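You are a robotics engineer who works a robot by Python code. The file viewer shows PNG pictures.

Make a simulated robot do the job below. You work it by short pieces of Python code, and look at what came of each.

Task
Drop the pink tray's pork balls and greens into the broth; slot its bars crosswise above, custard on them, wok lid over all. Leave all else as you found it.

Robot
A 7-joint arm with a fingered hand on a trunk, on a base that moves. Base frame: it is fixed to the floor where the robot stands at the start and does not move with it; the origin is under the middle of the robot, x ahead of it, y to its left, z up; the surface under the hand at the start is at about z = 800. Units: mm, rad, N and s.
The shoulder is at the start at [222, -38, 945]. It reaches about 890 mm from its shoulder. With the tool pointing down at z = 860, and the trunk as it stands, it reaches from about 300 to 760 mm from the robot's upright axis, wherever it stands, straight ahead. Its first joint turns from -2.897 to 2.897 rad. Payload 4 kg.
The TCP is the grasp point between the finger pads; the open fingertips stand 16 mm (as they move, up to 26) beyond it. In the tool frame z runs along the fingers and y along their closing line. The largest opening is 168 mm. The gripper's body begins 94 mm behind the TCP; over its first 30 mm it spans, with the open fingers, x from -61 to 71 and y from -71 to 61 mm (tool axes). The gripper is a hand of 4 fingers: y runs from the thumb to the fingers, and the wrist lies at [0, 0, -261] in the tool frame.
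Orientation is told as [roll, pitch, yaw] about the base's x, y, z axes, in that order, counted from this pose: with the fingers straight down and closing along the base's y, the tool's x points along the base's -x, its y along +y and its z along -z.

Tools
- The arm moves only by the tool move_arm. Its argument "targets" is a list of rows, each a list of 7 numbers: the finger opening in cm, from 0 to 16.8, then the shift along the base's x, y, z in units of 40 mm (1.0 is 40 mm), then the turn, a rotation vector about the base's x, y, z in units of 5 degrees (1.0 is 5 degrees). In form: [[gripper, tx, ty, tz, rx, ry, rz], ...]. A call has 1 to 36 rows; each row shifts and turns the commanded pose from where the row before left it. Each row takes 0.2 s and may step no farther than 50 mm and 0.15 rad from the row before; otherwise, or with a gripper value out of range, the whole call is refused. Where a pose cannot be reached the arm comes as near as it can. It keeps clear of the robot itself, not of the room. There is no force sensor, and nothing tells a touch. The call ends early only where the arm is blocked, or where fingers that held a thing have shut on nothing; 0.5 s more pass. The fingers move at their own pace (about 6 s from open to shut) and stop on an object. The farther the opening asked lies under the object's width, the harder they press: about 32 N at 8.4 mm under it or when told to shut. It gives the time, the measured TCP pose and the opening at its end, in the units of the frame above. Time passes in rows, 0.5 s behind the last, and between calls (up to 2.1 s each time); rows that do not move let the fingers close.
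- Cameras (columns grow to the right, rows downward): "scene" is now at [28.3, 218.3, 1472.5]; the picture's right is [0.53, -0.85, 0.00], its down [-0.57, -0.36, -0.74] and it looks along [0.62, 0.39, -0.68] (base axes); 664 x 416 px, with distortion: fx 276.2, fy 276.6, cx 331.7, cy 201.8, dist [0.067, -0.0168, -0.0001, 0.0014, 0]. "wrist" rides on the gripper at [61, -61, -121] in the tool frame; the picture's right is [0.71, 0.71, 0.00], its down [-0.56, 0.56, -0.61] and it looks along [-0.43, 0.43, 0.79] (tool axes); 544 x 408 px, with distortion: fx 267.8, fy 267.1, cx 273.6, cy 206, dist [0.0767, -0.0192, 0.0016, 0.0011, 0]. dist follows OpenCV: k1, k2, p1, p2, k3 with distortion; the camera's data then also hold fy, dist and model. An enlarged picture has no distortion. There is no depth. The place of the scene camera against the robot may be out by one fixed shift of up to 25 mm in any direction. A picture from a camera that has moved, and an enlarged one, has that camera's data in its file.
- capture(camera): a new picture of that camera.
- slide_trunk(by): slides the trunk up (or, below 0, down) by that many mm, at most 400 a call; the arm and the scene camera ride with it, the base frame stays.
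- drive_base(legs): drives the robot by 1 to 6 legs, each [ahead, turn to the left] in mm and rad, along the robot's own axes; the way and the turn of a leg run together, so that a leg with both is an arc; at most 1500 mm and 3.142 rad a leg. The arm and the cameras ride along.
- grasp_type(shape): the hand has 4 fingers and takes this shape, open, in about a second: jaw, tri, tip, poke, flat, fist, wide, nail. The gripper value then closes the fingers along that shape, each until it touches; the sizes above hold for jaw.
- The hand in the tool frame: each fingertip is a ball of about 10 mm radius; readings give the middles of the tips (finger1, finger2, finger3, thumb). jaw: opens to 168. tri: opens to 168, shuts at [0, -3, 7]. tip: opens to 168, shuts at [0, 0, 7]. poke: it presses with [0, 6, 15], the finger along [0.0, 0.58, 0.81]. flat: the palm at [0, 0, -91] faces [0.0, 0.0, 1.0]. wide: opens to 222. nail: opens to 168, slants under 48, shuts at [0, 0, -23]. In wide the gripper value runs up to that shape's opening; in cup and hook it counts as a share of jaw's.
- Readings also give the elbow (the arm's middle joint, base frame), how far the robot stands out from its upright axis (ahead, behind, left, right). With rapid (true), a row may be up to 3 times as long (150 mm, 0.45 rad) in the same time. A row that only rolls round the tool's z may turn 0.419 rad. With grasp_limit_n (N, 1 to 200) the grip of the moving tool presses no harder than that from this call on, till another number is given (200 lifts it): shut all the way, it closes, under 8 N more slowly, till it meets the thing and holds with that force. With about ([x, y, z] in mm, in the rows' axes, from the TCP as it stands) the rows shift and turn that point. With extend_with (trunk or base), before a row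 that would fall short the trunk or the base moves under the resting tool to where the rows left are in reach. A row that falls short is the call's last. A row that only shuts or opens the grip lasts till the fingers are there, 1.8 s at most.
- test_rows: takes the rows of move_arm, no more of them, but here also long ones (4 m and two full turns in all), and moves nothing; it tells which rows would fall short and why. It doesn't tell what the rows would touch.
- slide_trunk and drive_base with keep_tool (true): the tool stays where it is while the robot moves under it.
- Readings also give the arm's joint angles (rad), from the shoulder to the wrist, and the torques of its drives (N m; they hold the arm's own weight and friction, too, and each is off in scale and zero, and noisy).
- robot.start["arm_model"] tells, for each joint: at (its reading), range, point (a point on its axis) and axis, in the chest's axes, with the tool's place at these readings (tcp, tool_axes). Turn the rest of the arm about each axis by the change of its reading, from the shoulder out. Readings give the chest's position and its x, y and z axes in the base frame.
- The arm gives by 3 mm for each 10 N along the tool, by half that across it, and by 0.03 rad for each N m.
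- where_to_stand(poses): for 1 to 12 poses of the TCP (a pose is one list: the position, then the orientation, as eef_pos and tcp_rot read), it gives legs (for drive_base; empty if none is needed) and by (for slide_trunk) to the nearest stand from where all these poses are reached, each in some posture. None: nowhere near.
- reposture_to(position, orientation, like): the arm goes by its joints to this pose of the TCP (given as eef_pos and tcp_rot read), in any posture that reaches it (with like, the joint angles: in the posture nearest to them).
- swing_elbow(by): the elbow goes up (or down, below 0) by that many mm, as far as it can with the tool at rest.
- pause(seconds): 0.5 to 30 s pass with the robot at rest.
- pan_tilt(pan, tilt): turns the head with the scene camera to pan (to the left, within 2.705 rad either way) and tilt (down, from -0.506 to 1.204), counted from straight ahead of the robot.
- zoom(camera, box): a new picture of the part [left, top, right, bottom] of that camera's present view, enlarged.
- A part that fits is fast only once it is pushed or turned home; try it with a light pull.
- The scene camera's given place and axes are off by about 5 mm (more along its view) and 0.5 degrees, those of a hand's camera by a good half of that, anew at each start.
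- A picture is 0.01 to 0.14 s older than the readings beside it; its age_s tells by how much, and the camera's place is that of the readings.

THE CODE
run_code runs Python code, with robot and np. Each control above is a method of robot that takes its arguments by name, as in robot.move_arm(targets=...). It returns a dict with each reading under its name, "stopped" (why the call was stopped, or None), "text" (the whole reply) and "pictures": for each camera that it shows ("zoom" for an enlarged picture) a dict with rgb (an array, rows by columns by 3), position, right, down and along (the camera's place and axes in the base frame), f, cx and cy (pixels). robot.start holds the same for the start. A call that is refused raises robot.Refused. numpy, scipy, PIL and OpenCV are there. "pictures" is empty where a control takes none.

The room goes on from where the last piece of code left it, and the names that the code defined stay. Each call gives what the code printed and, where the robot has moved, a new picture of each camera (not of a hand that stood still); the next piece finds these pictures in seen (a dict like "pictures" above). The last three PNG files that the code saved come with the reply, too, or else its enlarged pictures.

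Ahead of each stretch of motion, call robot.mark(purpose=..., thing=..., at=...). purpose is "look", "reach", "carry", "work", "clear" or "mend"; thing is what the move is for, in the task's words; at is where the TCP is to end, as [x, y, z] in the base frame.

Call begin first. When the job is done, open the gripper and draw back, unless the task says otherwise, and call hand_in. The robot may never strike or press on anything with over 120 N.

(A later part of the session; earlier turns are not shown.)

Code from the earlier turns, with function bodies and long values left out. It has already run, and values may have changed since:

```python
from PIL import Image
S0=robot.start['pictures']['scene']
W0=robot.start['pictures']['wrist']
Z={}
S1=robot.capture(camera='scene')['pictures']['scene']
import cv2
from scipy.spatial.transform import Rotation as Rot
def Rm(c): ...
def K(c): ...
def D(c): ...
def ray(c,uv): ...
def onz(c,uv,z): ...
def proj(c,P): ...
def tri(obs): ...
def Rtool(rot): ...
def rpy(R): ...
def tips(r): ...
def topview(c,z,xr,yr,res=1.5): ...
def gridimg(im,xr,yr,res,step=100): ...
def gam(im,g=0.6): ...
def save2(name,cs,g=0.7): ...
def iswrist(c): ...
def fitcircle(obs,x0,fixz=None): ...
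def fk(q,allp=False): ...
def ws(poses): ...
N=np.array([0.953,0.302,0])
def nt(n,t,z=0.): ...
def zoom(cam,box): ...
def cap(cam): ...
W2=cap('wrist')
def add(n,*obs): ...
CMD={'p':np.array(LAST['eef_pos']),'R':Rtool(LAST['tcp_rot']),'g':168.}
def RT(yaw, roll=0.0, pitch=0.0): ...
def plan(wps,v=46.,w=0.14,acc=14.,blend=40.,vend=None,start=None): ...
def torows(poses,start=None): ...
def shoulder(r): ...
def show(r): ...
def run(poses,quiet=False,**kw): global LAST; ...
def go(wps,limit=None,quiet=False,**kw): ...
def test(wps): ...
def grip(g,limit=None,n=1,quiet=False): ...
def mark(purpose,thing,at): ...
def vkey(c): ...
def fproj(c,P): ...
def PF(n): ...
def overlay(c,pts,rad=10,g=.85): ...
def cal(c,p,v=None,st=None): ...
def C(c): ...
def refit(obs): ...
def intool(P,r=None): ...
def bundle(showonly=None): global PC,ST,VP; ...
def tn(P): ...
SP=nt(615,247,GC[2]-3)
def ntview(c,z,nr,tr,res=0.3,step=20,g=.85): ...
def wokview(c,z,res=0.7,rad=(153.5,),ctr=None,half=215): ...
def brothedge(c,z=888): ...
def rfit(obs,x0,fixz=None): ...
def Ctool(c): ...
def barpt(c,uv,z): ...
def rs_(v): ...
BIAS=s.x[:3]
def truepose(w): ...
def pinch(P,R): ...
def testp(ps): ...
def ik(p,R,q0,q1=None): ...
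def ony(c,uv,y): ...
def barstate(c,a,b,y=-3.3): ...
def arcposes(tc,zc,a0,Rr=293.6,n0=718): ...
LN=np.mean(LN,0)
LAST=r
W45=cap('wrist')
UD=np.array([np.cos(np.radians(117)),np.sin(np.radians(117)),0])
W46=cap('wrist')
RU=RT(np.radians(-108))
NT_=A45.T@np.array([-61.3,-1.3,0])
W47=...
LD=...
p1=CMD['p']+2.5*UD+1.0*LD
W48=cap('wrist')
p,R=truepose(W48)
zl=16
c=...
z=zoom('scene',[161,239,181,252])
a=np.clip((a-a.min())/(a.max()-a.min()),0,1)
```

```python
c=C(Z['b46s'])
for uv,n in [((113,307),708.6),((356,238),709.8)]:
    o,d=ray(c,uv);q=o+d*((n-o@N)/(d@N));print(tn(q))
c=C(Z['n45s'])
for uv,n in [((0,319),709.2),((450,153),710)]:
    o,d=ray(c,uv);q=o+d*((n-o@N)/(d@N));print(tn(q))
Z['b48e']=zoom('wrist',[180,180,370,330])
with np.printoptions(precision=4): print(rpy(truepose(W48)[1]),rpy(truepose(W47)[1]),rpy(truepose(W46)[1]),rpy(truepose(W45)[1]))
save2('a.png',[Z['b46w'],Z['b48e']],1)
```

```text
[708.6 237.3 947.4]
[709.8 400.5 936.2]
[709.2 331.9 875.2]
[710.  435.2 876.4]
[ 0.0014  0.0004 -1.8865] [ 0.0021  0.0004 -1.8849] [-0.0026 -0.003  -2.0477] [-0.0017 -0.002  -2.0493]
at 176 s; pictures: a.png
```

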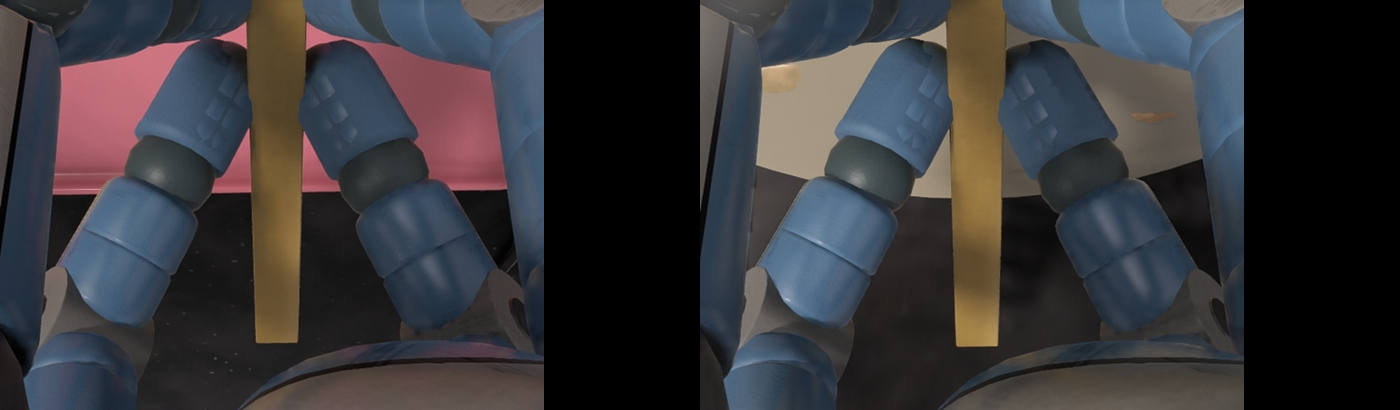

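```python
RU2=Rot.from_rotvec(0.018*LD).as_matrix()@RU
piv=NT_+[0,0,9]
p2=CMD['p']+RU@piv-RU2@piv+1.8*LD
run([(p2+[0,0,-0.5],RU2,12),(p2+[0,0,-3],RU2,12),(p2+[0,0,-6],RU2,12),(p2+[0,0,-8],RU2,12)])
W49=cap('wrist');R49=LAST;Z['b49w']=zoom('wrist',[225,25,335,110]);Z['b49s']=zoom('scene',[154,234,186,255])
def stretch(c):
    a=c['rgb'].astype(float);lo,hi=np.percentile(a,[0.2,99.8]);return dict(c,rgb=(255*np.clip((a-lo)/(hi-lo),0,1)).astype(np.uint8))
save2('a.png',[Z['b49w'],stretch(Z['b49s'])],1)
```

```text
t 177.6 stopped None pos [656.5, 222.7, 924.2] rot [-0.012, 0.013, -1.884] open 22.3 err [ 0.2 -2.   0.7]
 q [-0.4, -0.045, 0.602, 1.45, -0.035, 1.086, 1.087] tq [-0.26, 0.17, -14.04, -5.96, -0.18, -0.16, 0.06] 
 tips [[16.4, 0.0, 5.9], [0.3, 18.0, 5.1], [-17.2, -0.6, 5.7], [-0.2, -17.1, 5.0]] 
 shoulder [ 330.2  -85.9 1092. ] elbow [460.2, 34.0, 1285.4] base [149.8, -209.8, 0.301]
 extra ["joints allow a turn about the tool's z of: [1.92, -4.189]"]
at 178 s; pictures: scene, wrist, a.png
```

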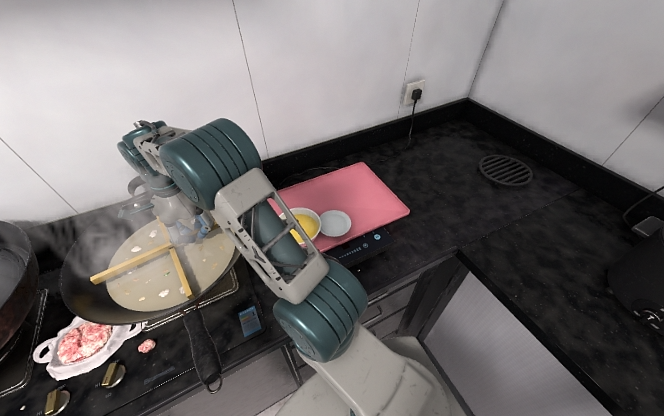

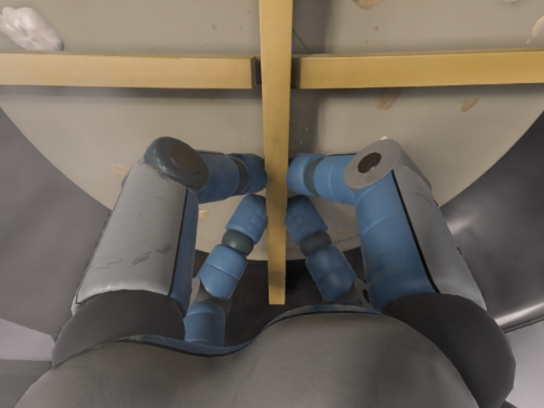

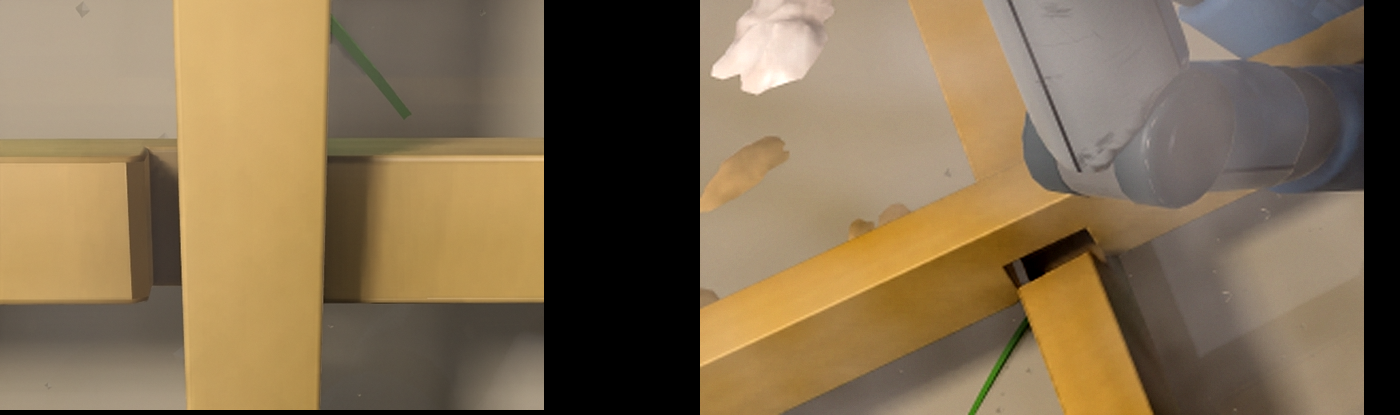

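```python
zl=8
with np.printoptions(precision=2):
    pts=[barpt(Z['b49w'],uv,zl) for uv in [(127,163),(133,299),(0,163),(0,299),(544,157),(544,299)]];wl=barpt(Z['b49w'],(150,230),zl+1.5);print(pts,wl)
dl=(wl[1]+6.5)-(-1.65);print(dl)
p3=CMD['p']+dl*LD
run([(p3+[0,0,0.8],RU2,12),(p3+[0,0,0],RU2,12),(p3+[0,0,-1],RU2,12)])
W50=cap('wrist');R50=LAST;Z['b50w']=zoom('wrist',[225,25,335,110]);Z['b50s']=zoom('scene',[154,234,186,255])
save2('a.png',[Z['b50w'],stretch(Z['b50s'])],1)
```

```text
[array([-67.63, -12.58,   8.  ]), array([-56.54, -12.6 ,   8.  ]), array([-67.62, -23.56,   8.  ]), array([-56.53, -24.77,   8.  ]), array([-68.12,  23.39,   8.  ]), array([-56.57,  24.98,   8.  ])] [-62.02 -10.91   9.5 ]
-2.7579574044183084
t 178.7 stopped None pos [653.9, 221.8, 923.6] rot [-0.012, 0.011, -1.884] open 22.3 err [ 0.1 -1.7  1.1]
 q [-0.4, -0.045, 0.595, 1.468, -0.035, 1.077, 1.089] tq [-0.42, -0.07, -13.98, -6.2, -0.2, -0.1, 0.04] 
 tips [[16.4, 0.0, 5.9], [0.3, 18.0, 5.1], [-17.2, -0.6, 5.7], [-0.2, -17.1, 5.0]] 
 shoulder [ 330.2  -85.7 1092. ] elbow [459.7, 32.9, 1286.1] base [149.8, -209.8, 0.301]
 extra ["joints allow a turn about the tool's z of: [1.92, -4.189]"]
at 179 s; pictures: scene, wrist, a.png
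```

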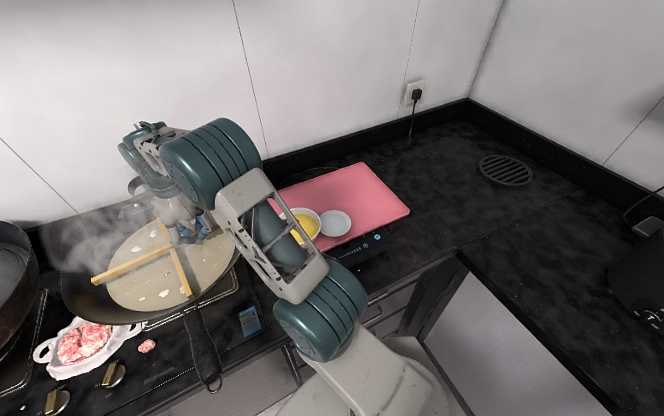

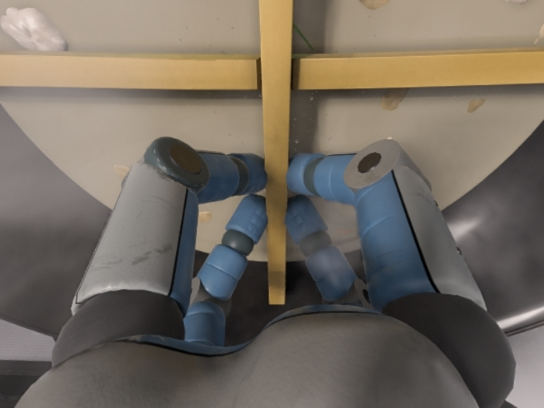

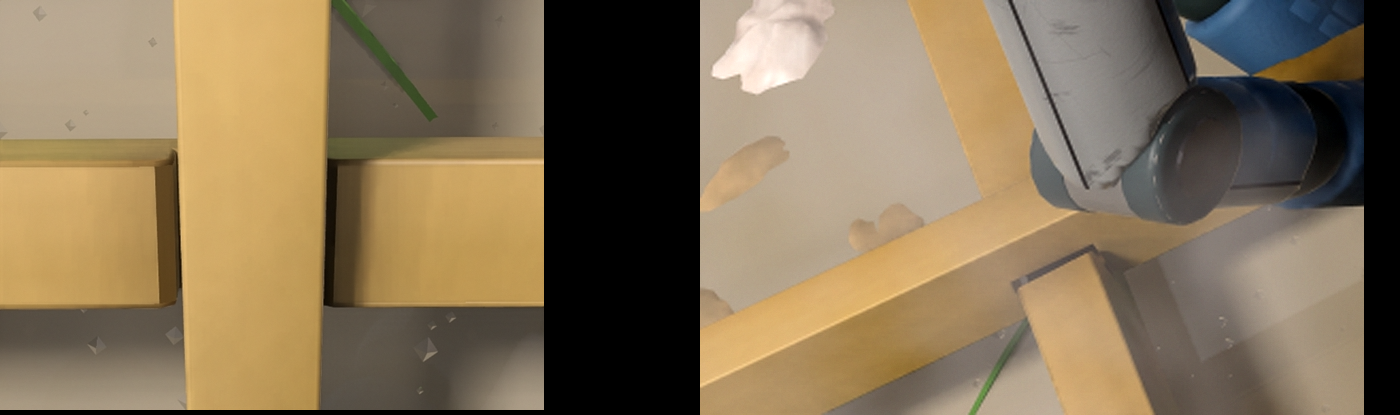

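```python
p4=CMD['p']-0.4*LD
mark('work','second bar',p4+[0,0,-8.5])
run([(p4+[0,0,-dz],RU2,12) for dz in (1.5,3.5,5.5,7.2,8.5)])
W51=cap('wrist');R51=LAST;Z['b51w']=zoom('wrist',[225,25,335,110]);Z['b51s']=zoom('scene',[154,234,186,255]);Z['w51s']=zoom('scene',[90,180,260,330])
save2('a.png',[Z['b51w'],stretch(Z['b51s'])],1);save2('b.png',[Z['w51s']],1)
```

```text
t 180.2 stopped None pos [654.2, 222.6, 916.7] rot [-0.01, 0.013, -1.884] open 22.3 err [ 0.8 -0.7  2.7]
 q [-0.4, -0.047, 0.606, 1.473, -0.03, 1.058, 1.086] tq [-0.19, 0.12, -12.51, -5.26, -0.01, -0.19, 0.03] 
 tips [[16.4, 0.0, 5.9], [-0.2, 17.1, 5.4], [-17.2, -0.6, 5.7], [-0.2, -17.1, 5.0]] 
 shoulder [ 330.   -85.9 1092.2] elbow [462.0, 34.1, 1286.9] base [149.8, -209.8, 0.301]
 extra ["joints allow a turn about the tool's z of: [1.92, -4.189]"]
at 180 s; pictures: scene, wrist, a.png, b.png
```

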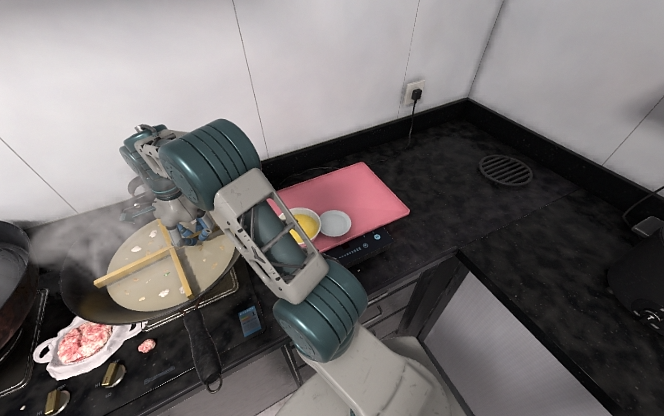

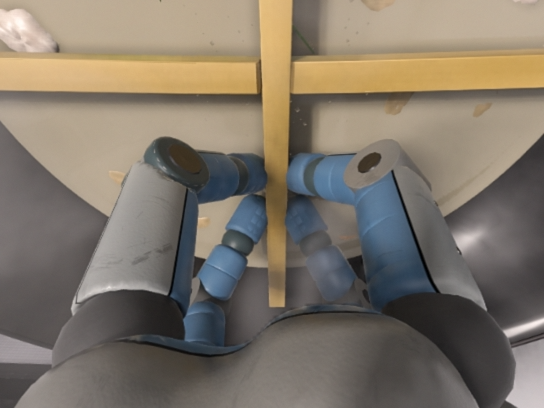

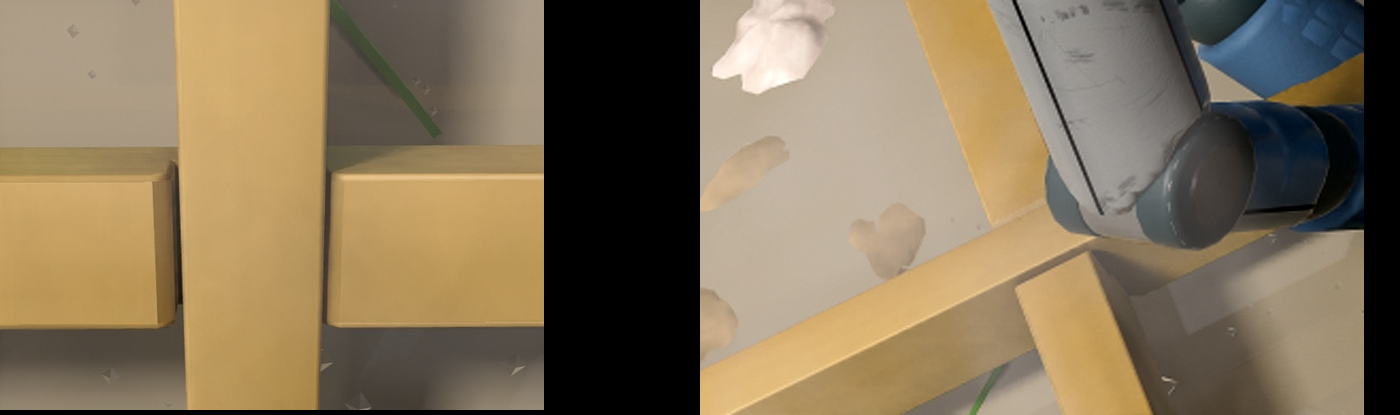

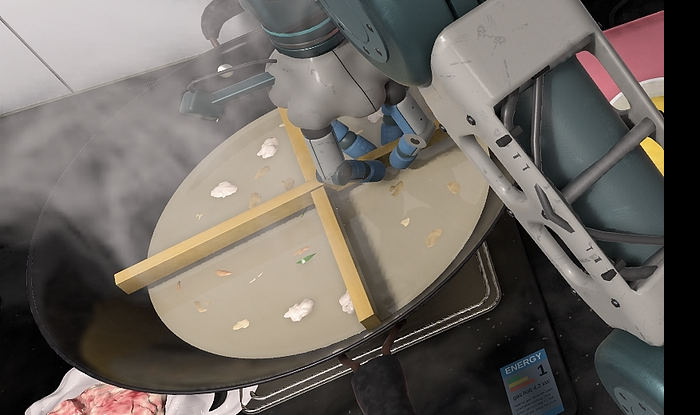

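```python
p5=CMD['p'].copy()
run([(p5+[0,0,-1.2],RU2,12),(p5+[0,0,-2.2],RU2,12)])
Z['b52s']=zoom('scene',[154,234,186,255])
mark('clear','second bar',p5+[0,0,90])
run([(p5+[0,0,1],RU2,12),(p5+[0,0,1],RU2,42)],quiet=True)
W53=cap('wrist');Z['b53w']=zoom('wrist',[225,25,335,110])
GC2=np.array([SP[0],SP[1],886.5]);RC=RT(np.radians(-117.4))
wp=[(p5+[0,0,40],None,160),(p5+[0,-25,90],RU),(GC2+[0,30,120],RC),(GC2+[0,0,42],)]
kw=dict(blend=40,v=26,acc=9,vend=6)
if testp(plan(wp,**kw)):
    mark('reach','custard',GC2)
    go(wp,limit=25,**kw)
    W54=cap('wrist');R54=LAST;Z['x54s']=zoom('scene',[154,234,186,255]);Z['w54s']=zoom('scene',[90,180,260,330]);Z['c54s']=zoom('scene',[255,180,365,270])
    save2('a.png',[stretch(Z['b52s']),stretch(Z['x54s'])],1);save2('b.png',[Z['w54s'],Z['b53w']],1)
```

```text
t 181.1 stopped None pos [654.1, 222.7, 916.3] rot [-0.01, 0.013, -1.884] open 22.7 err [ 0.7 -0.6  4.5]
 q [-0.401, -0.047, 0.606, 1.475, -0.03, 1.054, 1.086] tq [-0.3, 0.08, -10.4, -4.27, -0.07, -0.32, 0.03] 
 tips [[16.4, 0.0, 5.9], [-0.2, 17.1, 5.4], [-16.9, 0.1, 5.1], [-0.2, -17.1, 5.0]] 
 shoulder [ 330.3  -86.9 1091.5] elbow [462.0, 34.1, 1286.9] base [149.8, -209.8, 0.301]
 extra ["joints allow a turn about the tool's z of: [1.92, -4.189]"]
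19 every row is in reach
t 186.5 stopped None pos [660.9, -51.7, 931.9] rot [-0.001, 0.004, -2.051] open 159.6 err [ 0.2 -2.   3.4]
 q [-0.035, 0.054, 0.127, 2.133, -0.003, 0.88, 0.759] tq [0.03, 0.26, -8.62, -5.88, 0.04, 0.08, -0.01] 
 tips [[89.6, -0.5, 6.9], [0.1, 89.5, 6.6], [-90.4, 0.0, 7.2], [0.7, -88.6, 6.0]] 
 shoulder [ 360.2 -138.9 1089.7] elbow [427.4, -120.9, 1347.8] base [149.8, -209.8, 0.301]
 extra ["joints allow a turn about the tool's z of: [2.443, -4.014]"]
at 187 s; pictures: scene, wrist, a.png, b.png
```

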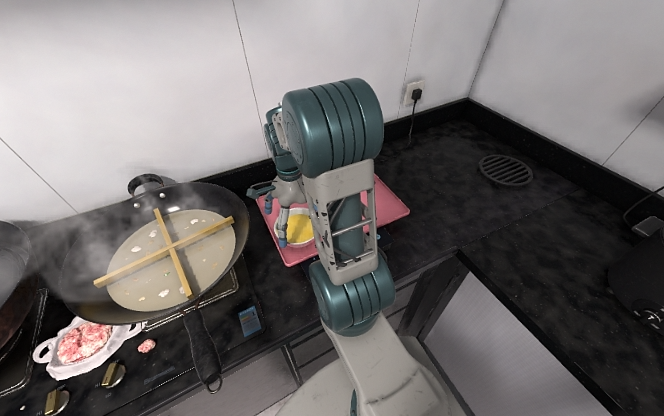

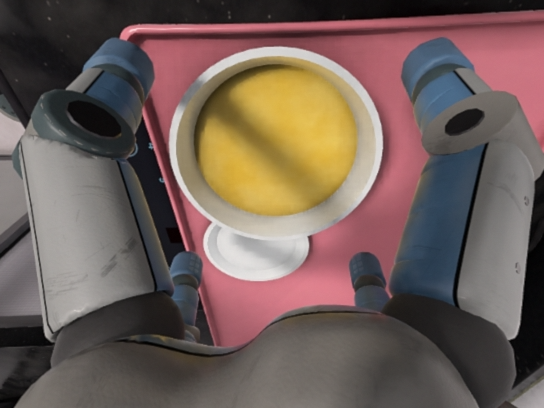

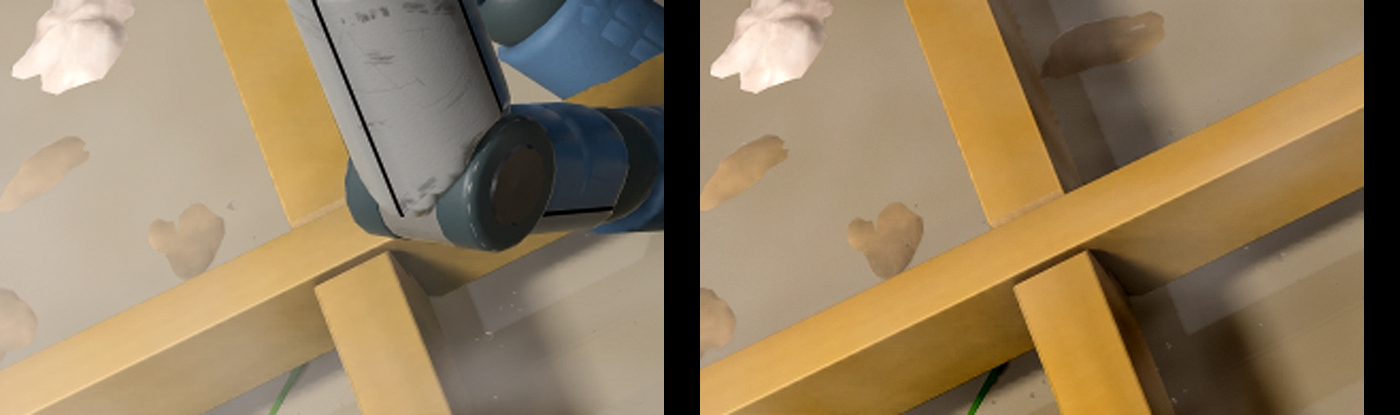

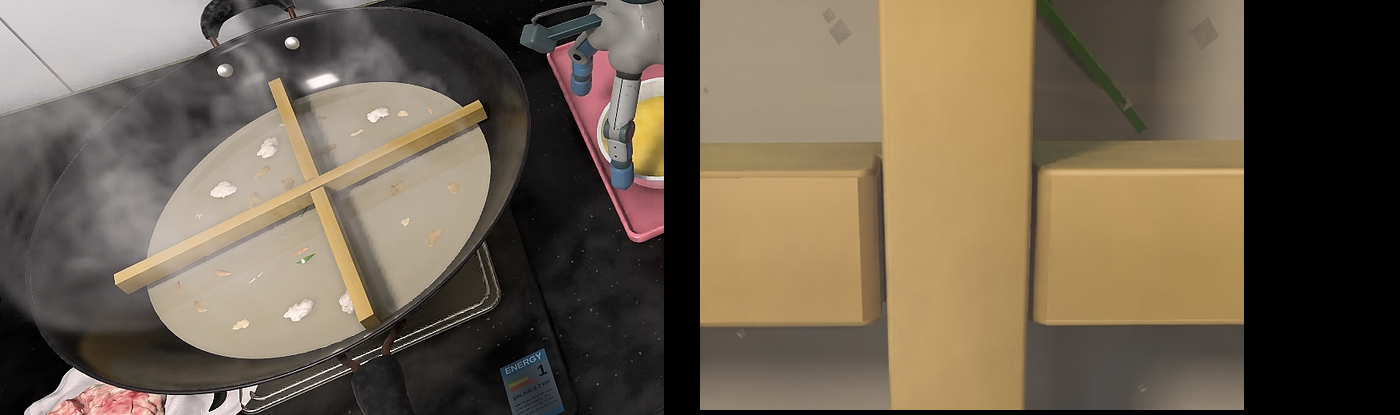

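```python
o54=[(W54,[(169,145),(186,90),(226,56),(277,46),(333,60),(368,93),(383,143),(363,198),(323,229),(275,240),(222,227),(184,190)])]
x,e=fitcircle(refit(o54),[660,-50,894,68],893.5);print(x,e,truepose(W54)[0],np.array(LAST['eef_pos'])+BIAS)
cur=(truepose(W54)[0]+np.array(LAST['eef_pos'])+BIAS)/2
GC2=CMD['p']+np.array([x[0],x[1],887.5])-cur;print(GC2)
mark('reach','custard',GC2)
go([(GC2,None,156)],v=18,acc=9,vend=6,quiet=True)
r=grip(115,limit=25)
W55=cap('wrist');R55=LAST
```

```text
[660.3 -52.8 893.5  68.7] 0.3532770332153184 [661.7 -52.8 930.7] [660.9 -53.6 932.6]
[659.7 -49.3 884.3]
t 189.2 stopped None pos [659.4, -50.1, 886.8] rot [0.003, 0.004, -2.047] open 125.8 err [-0.3 -0.8  2.5]
 q [-0.04, 0.054, 0.229, 2.189, 0.0, 0.719, 0.761] tq [-0.76, 0.04, -9.4, -4.44, -0.09, 0.13, 0.06] 
 tips [[69.7, -0.1, 7.4], [-0.3, 72.1, 6.3], [-68.9, -0.1, 7.7], [0.2, -70.6, 6.8]] 
 shoulder [ 359.9 -138.2 1089.7] elbow [451.0, -111.8, 1337.9] base [149.9, -209.8, 0.301]
 extra ["joints allow a turn about the tool's z of: [2.443, -4.014]"]
at 189 s; pictures: scene, wrist
```

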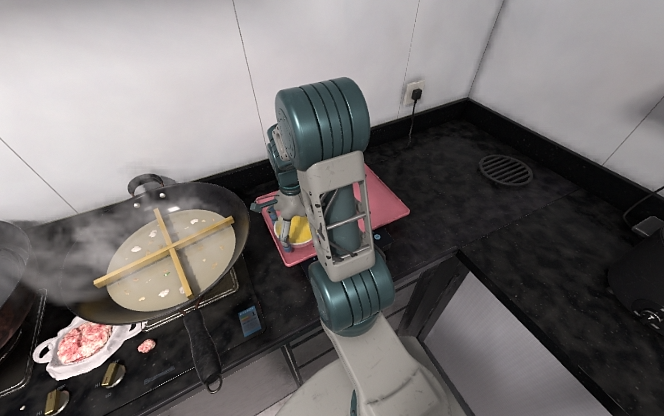

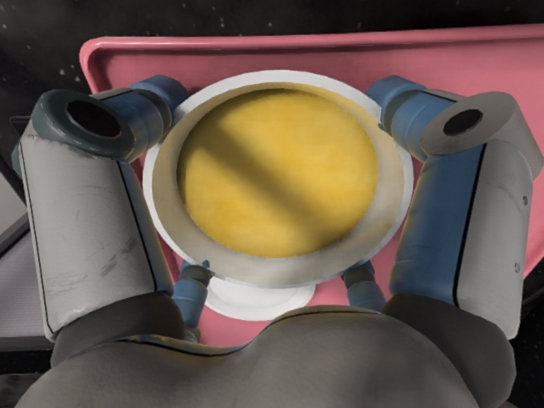

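```python
PCU=np.array([624.8,276.8,949.])
wp=[(GC2+[0,0,125],),(np.array([PCU[0],PCU[1],1010]),RU),(PCU,)]
kw=dict(v=28,acc=7,vend=3.2,blend=45)
if testp(plan(wp,**kw)):
    mark('carry','custard',PCU)
    go(wp,**kw)
    W56=cap('wrist');R56=LAST;Z['w56s']=zoom('scene',[90,180,260,330])
```

```text
25 every row is in reach
t 194.7 stopped None pos [625.6, 274.4, 950.0] rot [-0.004, 0.001, -1.888] open 125.8 err [ 0.8 -2.4  1. ]
 q [-0.478, -0.077, 0.634, 1.302, -0.012, 1.208, 1.18] tq [-0.64, 0.23, -16.31, -7.05, -0.04, -0.08, 0.05] 
 tips [[69.7, -0.1, 7.4], [-0.3, 72.1, 6.3], [-68.9, -0.1, 7.7], [0.2, -70.6, 6.8]] 
 shoulder [ 321.7  -76.7 1089.6] elbow [441.5, 61.2, 1278.5] base [149.8, -209.8, 0.301]
 extra ["joints allow a turn about the tool's z of: [1.92, -4.363]"]
at 195 s; pictures: scene, wrist, 371_zoom.png
```

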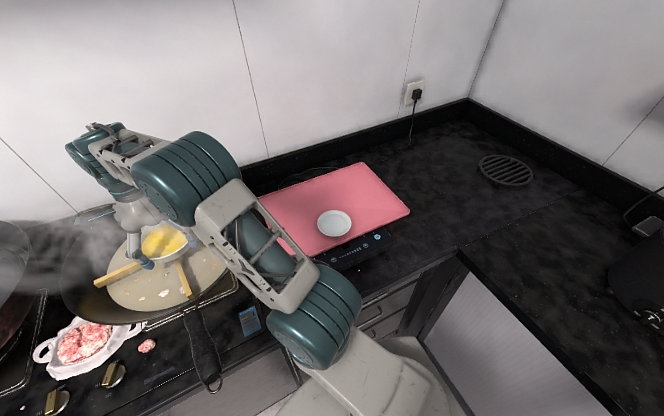

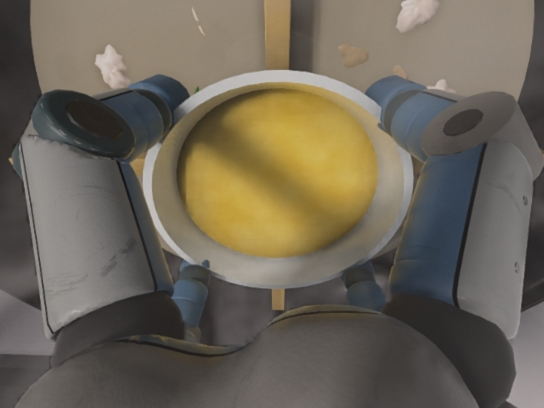

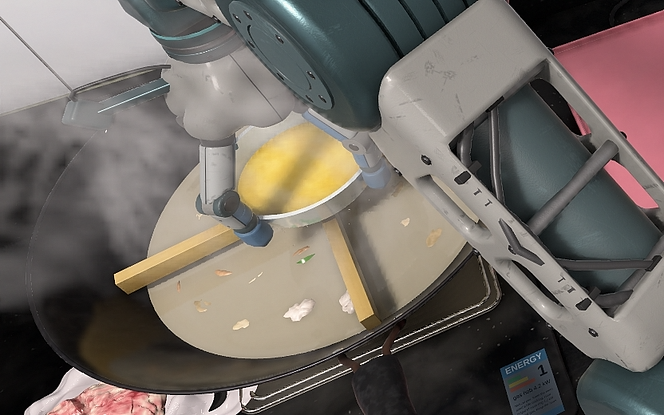

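```python
run([(PCU+[0,0,-1.7],RU,115),(PCU+[0,0,-3.2],RU,115)])
W57=cap('wrist');R57=LAST;Z['w57s']=zoom('scene',[90,180,260,330])
```

```text
t 195.6 stopped None pos [625.0, 275.6, 947.3] rot [-0.002, 0.001, -1.888] open 125.7 err [ 0.2 -1.2  1.5]
 q [-0.478, -0.077, 0.639, 1.304, -0.01, 1.201, 1.18] tq [-0.2, 0.22, -15.77, -7.12, 0.07, -0.01, 0.0] 
 tips [[69.7, -0.1, 7.4], [-0.3, 72.1, 6.3], [-68.9, -0.1, 7.7], [0.2, -70.6, 6.8]] 
 shoulder [ 321.7  -76.8 1089.6] elbow [441.8, 62.9, 1280.3] base [149.8, -209.8, 0.301]
 extra ["joints allow a turn about the tool's z of: [1.92, -4.363]"]
at 196 s; pictures: scene, wrist, 375_zoom.png
```

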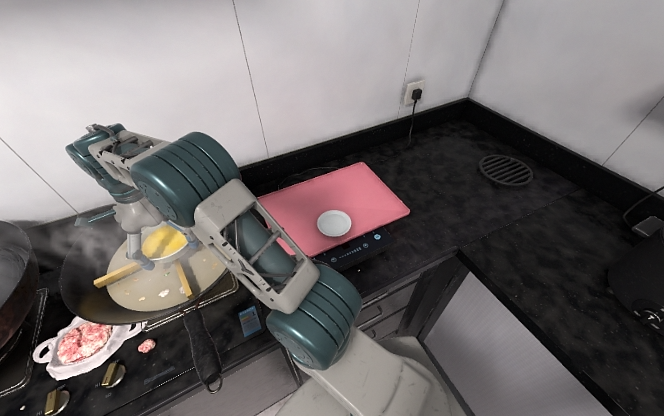

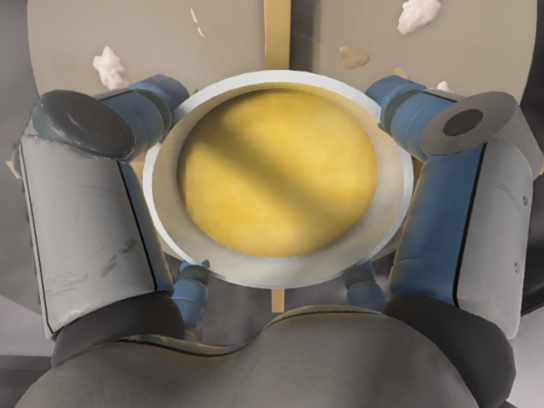

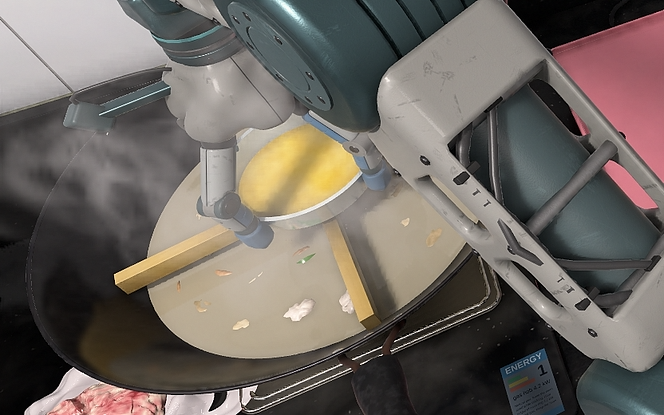

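```python
run([(PCU+[0,0,-4.6],RU,115),(PCU+[0,0,-5.8],RU,115)])
W58=cap('wrist');R58=LAST
```

```text
t 196.5 stopped None pos [624.9, 275.5, 946.8] rot [-0.002, 0.001, -1.884] open 125.0 err [ 0.1 -1.3  3.6]
 q [-0.48, -0.08, 0.639, 1.306, 0.002, 1.197, 1.173] tq [0.02, 0.55, -13.12, -5.08, -0.08, -0.05, 0.04] 
 tips [[69.7, -0.5, 7.0], [-0.3, 72.1, 6.3], [-69.0, 0.7, 6.7], [0.2, -70.6, 6.8]] 
 shoulder [ 321.2  -76.9 1089.8] elbow [444.1, 64.9, 1278.2] base [149.8, -209.8, 0.301]
 extra ["joints allow a turn about the tool's z of: [1.92, -4.363]"]
at 197 s; pictures: scene, wrist
```

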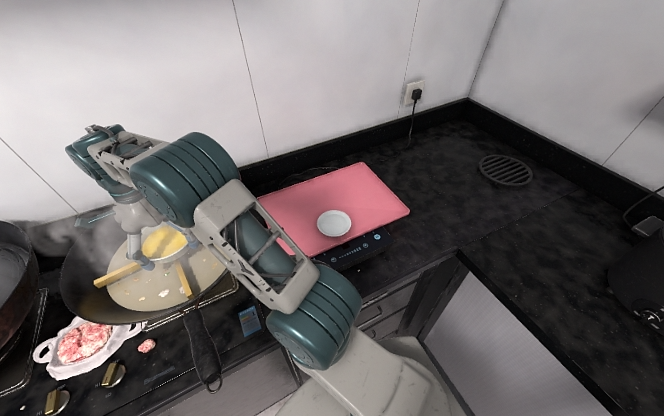

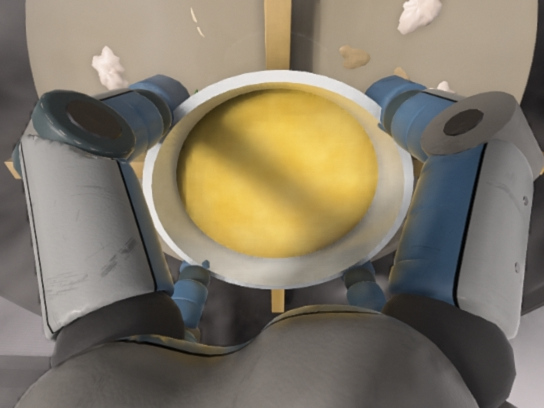

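```python
TR=nt(530,130,1130);RTR=RT(-1.3)
wp=[(PCU+[0,0,75],None,155),(TR,RTR,100)]
kw=dict(v=40,acc=10,blend=35)
if testp(plan(wp,**kw)):
    mark('clear','custard',TR)
    run([(PCU+[0,0,-4],RU,115),(PCU+[0,0,-4],RU,155)],quiet=True)
    go(wp,**kw)
    mark('look','wok lid',TR)
    LAST=robot.pan_tilt(pan=0.12,tilt=0.75)
    S5=cap('scene');W59=cap('wrist')
```

```text
13 every row is in reach
t 201.2 stopped None pos [545.0, 35.3, 1132.0] rot [0.006, 0.003, -1.301] open 99.0 err [ 0.6 -0.9  2. ]
 q [-0.15, -0.223, -0.29, 1.843, -0.031, 1.583, 0.433] tq [0.08, -0.15, -4.32, -6.66, 0.11, 0.12, 0.01] 
 tips [[58.9, 0.4, 7.1], [0.0, 59.5, 6.8], [-58.9, 0.1, 7.0], [-0.1, -59.6, 7.1]] 
 shoulder [ 352.8 -121.3 1089.8] elbow [321.6, -145.3, 1351.7] base [149.8, -209.8, 0.301]
 extra ["joints allow a turn about the tool's z of: [3.84, -4.538]"]
at 203 s; pictures: scene, wrist
```

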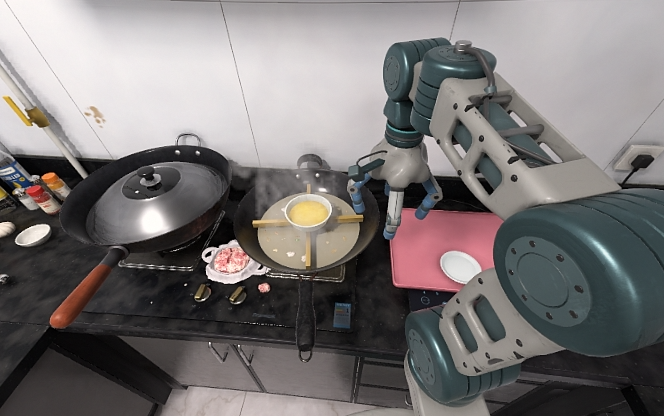

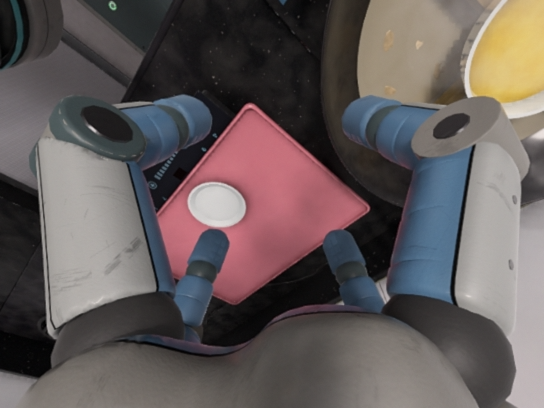

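```python
Z['lid5']=zoom('scene',[45,125,245,265]);Z['red5']=zoom('scene',[30,235,170,340]);Z['wok5b']=zoom('scene',[225,150,390,290]);Z['cab5']=zoom('scene',[150,310,420,416])
save2('a.png',[Z['lid0'],Z['lid5']],.75);save2('b.png',[Z['red5'],Z['wok5b']],.75);save2('c.png',[Z['cab5'],dict(S0,rgb=cv2.resize(S0['rgb'][300:416,260:440],None,fx=3.5,fy=3.5,interpolation=cv2.INTER_CUBIC))],.75)
```

```text
at 203 s; pictures: a.png, b.png, c.png
```

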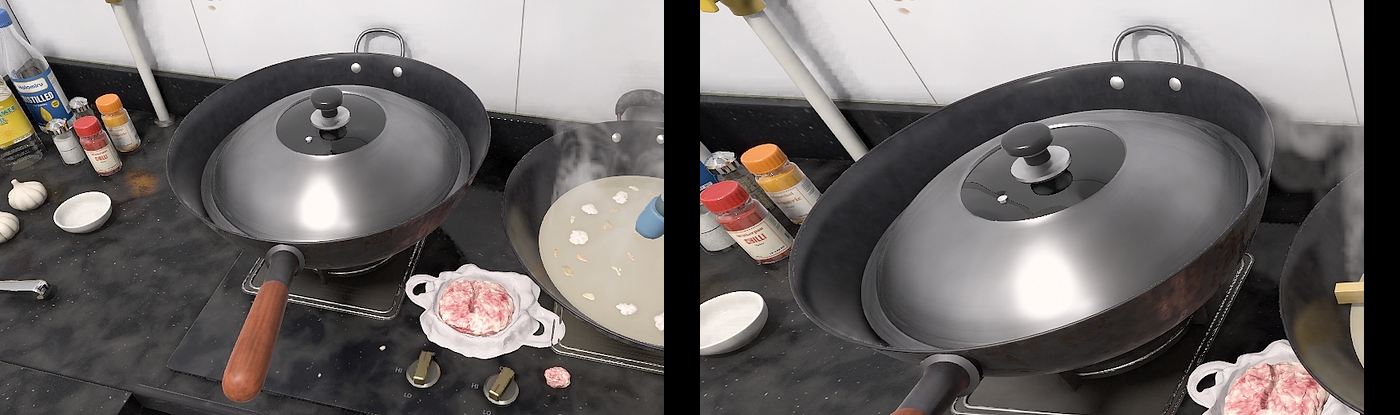

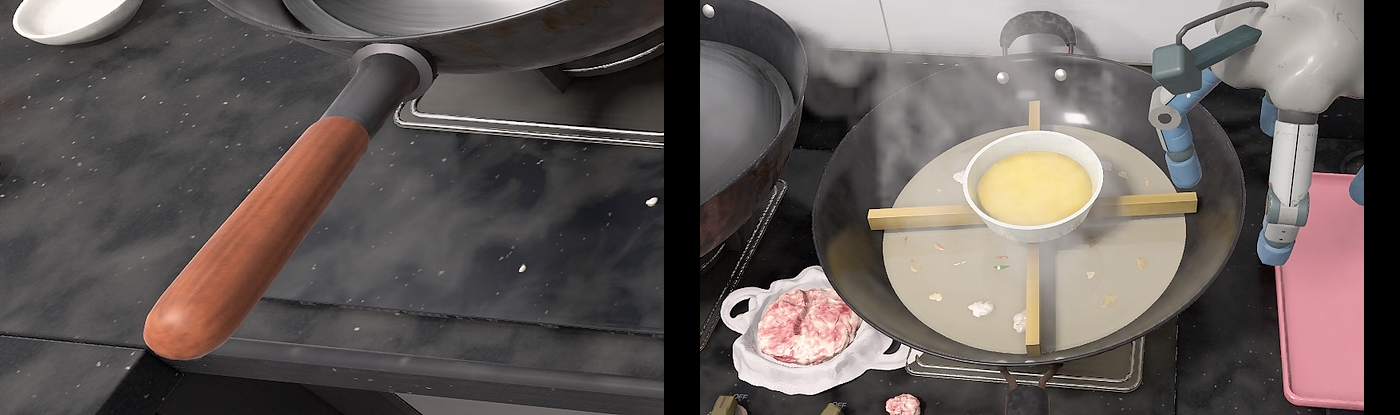

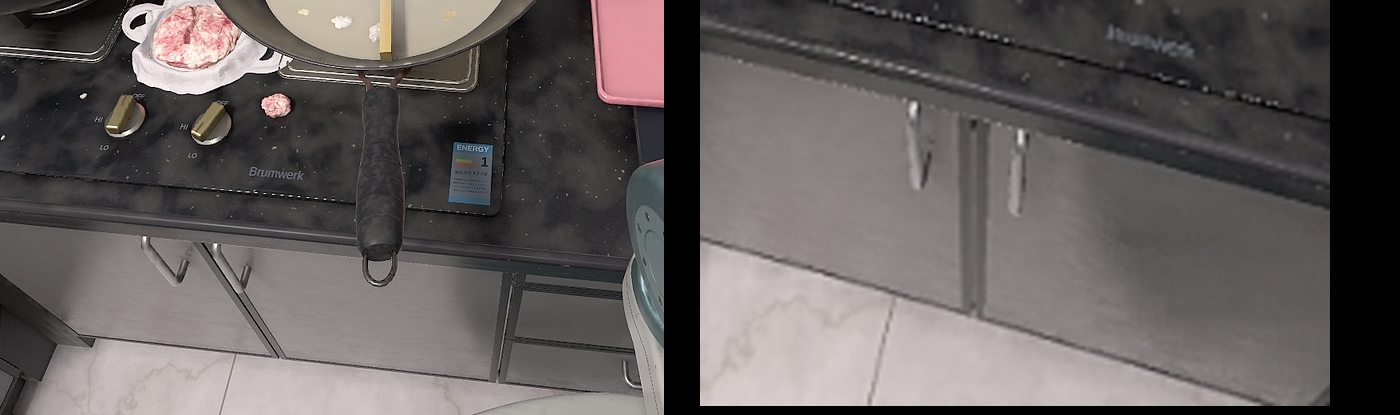

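```python
def T2(name,*obs):
    P,e=tri([(C(c),uv) for c,uv in obs]);print(name,P,tn(P),e);return P
KB=T2('knob',(Z['lid0'],(326.5,97)),(Z['lid5'],(326.5,138)))
T2('washer',(Z['lid0'],(330,118)),(Z['lid5'],(340.5,164.5)))
T2('vent',(Z['lid0'],(309,139)),(Z['lid5'],(302,199)))
T2('riv',(Z['lid0'],(356,68)),(Z['lid5'],(417,82)))
RH=T2('red end',(Z['lid0'],(242,381)),(Z['red5'],(186,321)))
T2('red root',(Z['lid0'],(275,290)),(Z['red5'],(338,137)))
T2('door handle bottom',(Z['cab5'],(178,283)),(S0,(260+217/3.5,300+187/3.5)))
T2('door handle bottom',(Z['cab5'],(241,291)),(S0,(260+315/3.5,300+213/3.5)))
T2('door bottom',(Z['cab5'],(278,358)),(S0,(260+272/3.5,300+317/3.5)))
T2('ring',(Z['cab5'],(380,286)),(Z['knob2'],(503,350)),(Z['knobw2'],(419,24)))
lidO=[(Z['lid0'],[(202,185),(215,150),(250,113),(390,92),(440,112),(470,160),(455,195),(215,222)]),(Z['lid5'],[(161,295),(175,245),(215,195),(280,148),(420,111),(500,118),(550,150),(562,180),(175,335)])]
print('lid rim',fitcircle(refit(lidO),[530,730,920,190]))
w2O=[(Z['lid0'],[(166,165),(180,122),(220,85),(290,60),(360,53),(430,67),(480,105),(490,135),(470,183),(420,220),(350,240),(230,235),(185,205)]),(Z['lid5'],[(89,270),(105,215),(160,155),(250,100),(350,69),(440,61),(520,75),(570,120),(570,175),(520,248),(420,312),(300,347),(200,351),(120,325)])]
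print('wok2 rim',fitcircle(refit(w2O),[530,730,970,225]))
c=C(Z['lid0']);print('knob dia',31*((KB-c['position'])@c['along'])/c['f'])
print('custard',fitcircle(refit([(Z['wok5b'],[(264,180),(333,130),(403,178),(335,229),(285,145),(383,144),(385,213),(284,214)])]),[625,273,955,68],955.5))
```

```text
knob [ 501.5  705.6 1051. ] [ 691. -521. 1051.] [0.4 0.4]
washer [ 499.6  704.  1020.4] [ 688.7 -520.1 1020.4] [0.6 0.6]
vent [ 449.2  695.9 1020.2] [ 638.3 -527.5 1020.2] [0.2 0.2]
riv [675.9 807.2 979.7] [ 887.9 -565.1  979.7] [1.1 1.1]
red end [ 154.8  498.4 1039.7] [ 298.  -428.3 1039.7] [0.1 0.1]
red root [256.3 573.2 998.6] [ 417.3 -468.8  998.6] [0.9 0.9]
door handle bottom [270.7 414.5 559.5] [ 383.1 -313.3  559.5] [1.4 1.4]
door handle bottom [294.8 333.4 566.9] [ 381.7 -228.7  566.9] [0.8 0.8]
door bottom [305.8 379.5 118.4] [ 406.1 -269.3  118.4] [1.2 1.2]
ring [ 266.1   87.1 1003. ] [ 280.    -2.7 1003. ] [1.2 3.8 2.7]
lid rim (array([502.6, 706.9, 949.6, 186.8]), np.float64(2.9483338635558973))
wok2 rim (array([503.9, 710.4, 996.5, 217.4]), np.float64(3.182925631251277))
knob dia 40.264181734916875
custard (array([630. , 274. , 955.5,  67.7]), np.float64(1.3992627978948309))
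at 203 s; pictures: none, as the robot has not moved
```

```python
for z in (0,150,300): print(z,[tn(onz(C(W0),uv,z)) for uv in [(432,20),(490,22),(310,3)]],tn(onz(C(W2),(310,3),z)))
print('cooker',[tn(onz(C(S1),uv,z)) for uv,z in [((545,170),810),((600,197),810),((635,108),1050)]])
Image.fromarray(np.hstack([ntview(W0,0,(-500,500),(-900,500),2.5,100),ntview(W2,0,(-500,500),(-900,500),2.5,100)])).save('a.png')
```

```text
0 [array([ 101.4, -588.8,    0. ]), array([  10.7, -790.9,    0. ]), array([ 266.8, -139. ,    0. ])] [283.  27.   0.]
150 [array([ 125. , -522.1,  150. ]), array([  44.7, -700.9,  150. ]), array([ 271.3, -124. ,  150. ])] [292.  40. 150.]
300 [array([ 148.5, -455.4,  300. ]), array([  78.6, -611. ,  300. ]), array([ 275.9, -109. ,  300. ])] [301.  53. 300.]
cooker [array([129.3, 939. , 810. ]), array([-29.7, 916.3, 810. ]), array([  48.2,  976.8, 1050. ])]
at 203 s; pictures: a.png
```

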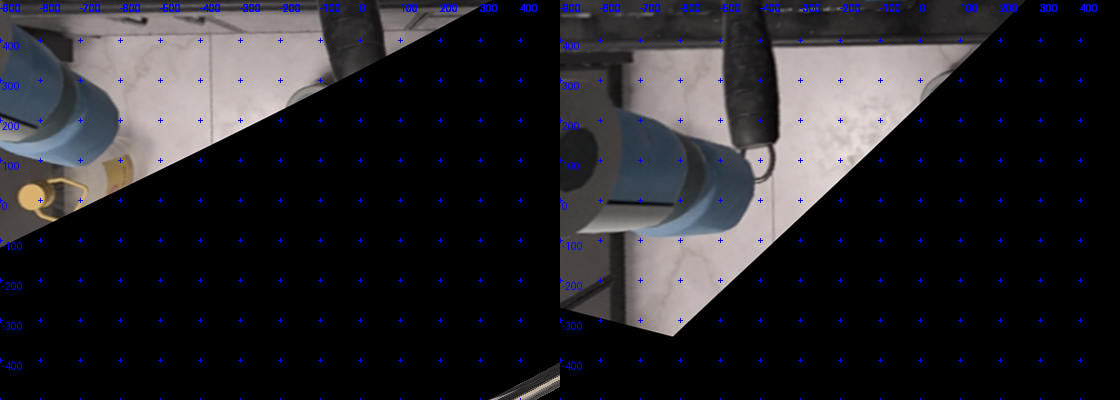

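```python
mark('look','floor on the way to the wok lid',TR)
LAST=robot.pan_tilt(pan=1.35,tilt=1.05)
S6=cap('scene')
Image.fromarray(ntview(S6,0,(-600,500),(-900,400),2,100)).save('a.png')
```

```text
at 204 s; pictures: scene, wrist, a.png
```

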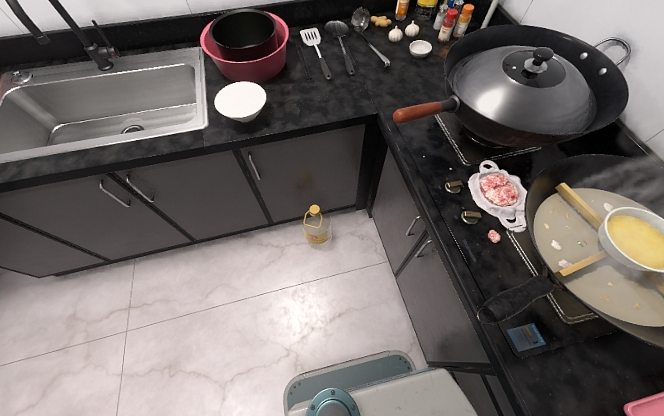

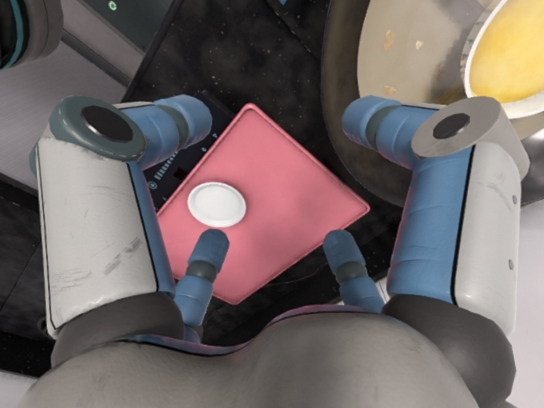

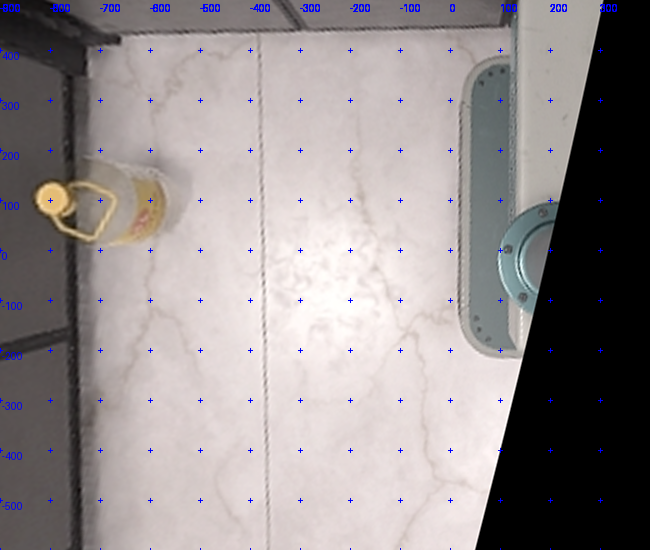

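```python
Z['lid6']=zoom('scene',[430,15,640,160])
mark('reach','wok lid',nt(550,-320,1130))
r=robot.drive_base(legs=[[-141.9,1.577],[430.7,0],[172.8,-1.571]]);LAST=r;print(r['stopped'],r['text'])
print(tn(np.r_[r['robot x, y, heading'][:2],0]))
if not r['stopped']:
    mark('look','wok lid',r['eef_pos'])
    LAST=robot.pan_tilt(pan=-0.1,tilt=0.78)
    S7=cap('scene');W60=cap('wrist');R60=LAST
```

```text
None time_s: 214.8
eef_pos: [394.2, 487.8, 1131.5]
tcp_rot: [0.002, 0.0, -1.245]
opening: 99.0
shape: jaw
fingertips: [[58.9, 0.4, 7.1], [0.0, 59.5, 6.8], [-58.9, 0.1, 7.0], [-0.1, -59.6, 7.1]]
joint angles: [-0.148, -0.237, -0.286, 1.843, 0.007, 1.585, 0.408]
joint torques: [-0.54, 0.21, -4.51, -6.38, -0.06, -0.03, 0.05]
elbow: [184.7, 293.6, 1351.8]
trunk travel left (down, up): [-575.0, 15.0]
robot x, y, heading: [13.5, 222.6, 0.352]
stands out: [546.0, 259.0, 285.0, 267.0]
chest position: [10.8, 220.6, 1090.4]
chest axes: [[0.937, 0.3492, 0.0001], [-0.3492, 0.937, -0.0001], [-0.0001, 0.0001, 1.0]]
head pan, tilt: [1.349, 1.051]
[  80.1 -208.1    0. ]
at 217 s; pictures: scene, wrist, 394_zoom.png
```

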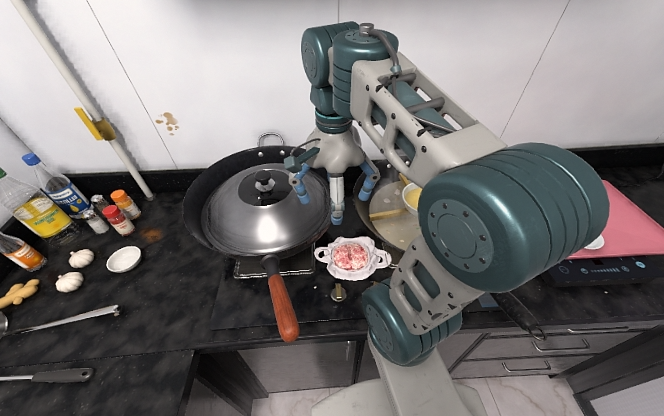

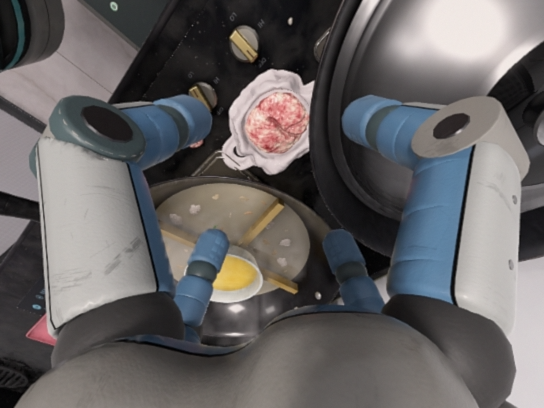

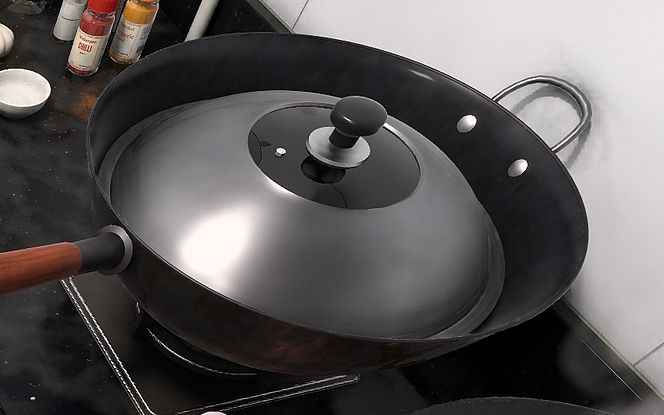

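```python
CMD.update(p=np.array(LAST['eef_pos']),R=Rtool(LAST['tcp_rot']),g=100.)
print(LAST['eef_pos'],LAST['tcp_rot'],truepose(W60)[0])
with np.printoptions(precision=4):print(rpy(truepose(W60)[1]))
Z['lid7']=zoom('scene',[170,125,360,290]);Z['knob7']=zoom('scene',[238,165,292,201]);Z['wok7w']=zoom('wrist',[130,160,350,325]);Z['hob7']=zoom('scene',[255,225,405,350]);Z['hob7w']=zoom('wrist',[180,0,340,120])
save2('a.png',[Z['lid7'],Z['knob7']],.7);save2('b.png',[Z['hob7'],Z['hob7w']],.75);save2('c.png',[Z['wok7w']],.8)
RK=RT(-0.75)
for z in (1100,1110,1120,1130):
    print(z,end=' ');testp(plan([(np.array([501.5,707.5,z]),RK),(np.array([501.5,707.5,1040]),),(np.array([501.5,707.5,z]),),(np.array([626,277,z]),),(np.array([626,277,1010]),)],blend=0))
```

```text
[394.3, 487.8, 1131.5] [0.002, 0.0, -1.245] [ 394.   486.9 1132.3]
[ 0.0013  0.0016 -1.2443]
1100 23 every row is in reach
1110 24 every row is in reach
1120 24 every row is in reach
1130 25 would fall short: row 11 (row 11: joint 6 at its end (1 is at the shoulder); short by 5.0 mm and 0.0 rad; another posture of the arm reaches the last pose; with extend_with the robot looks for a place from which the rows are in reach)
at 217 s; pictures: scene, wrist, a.png, b.png, c.png
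```

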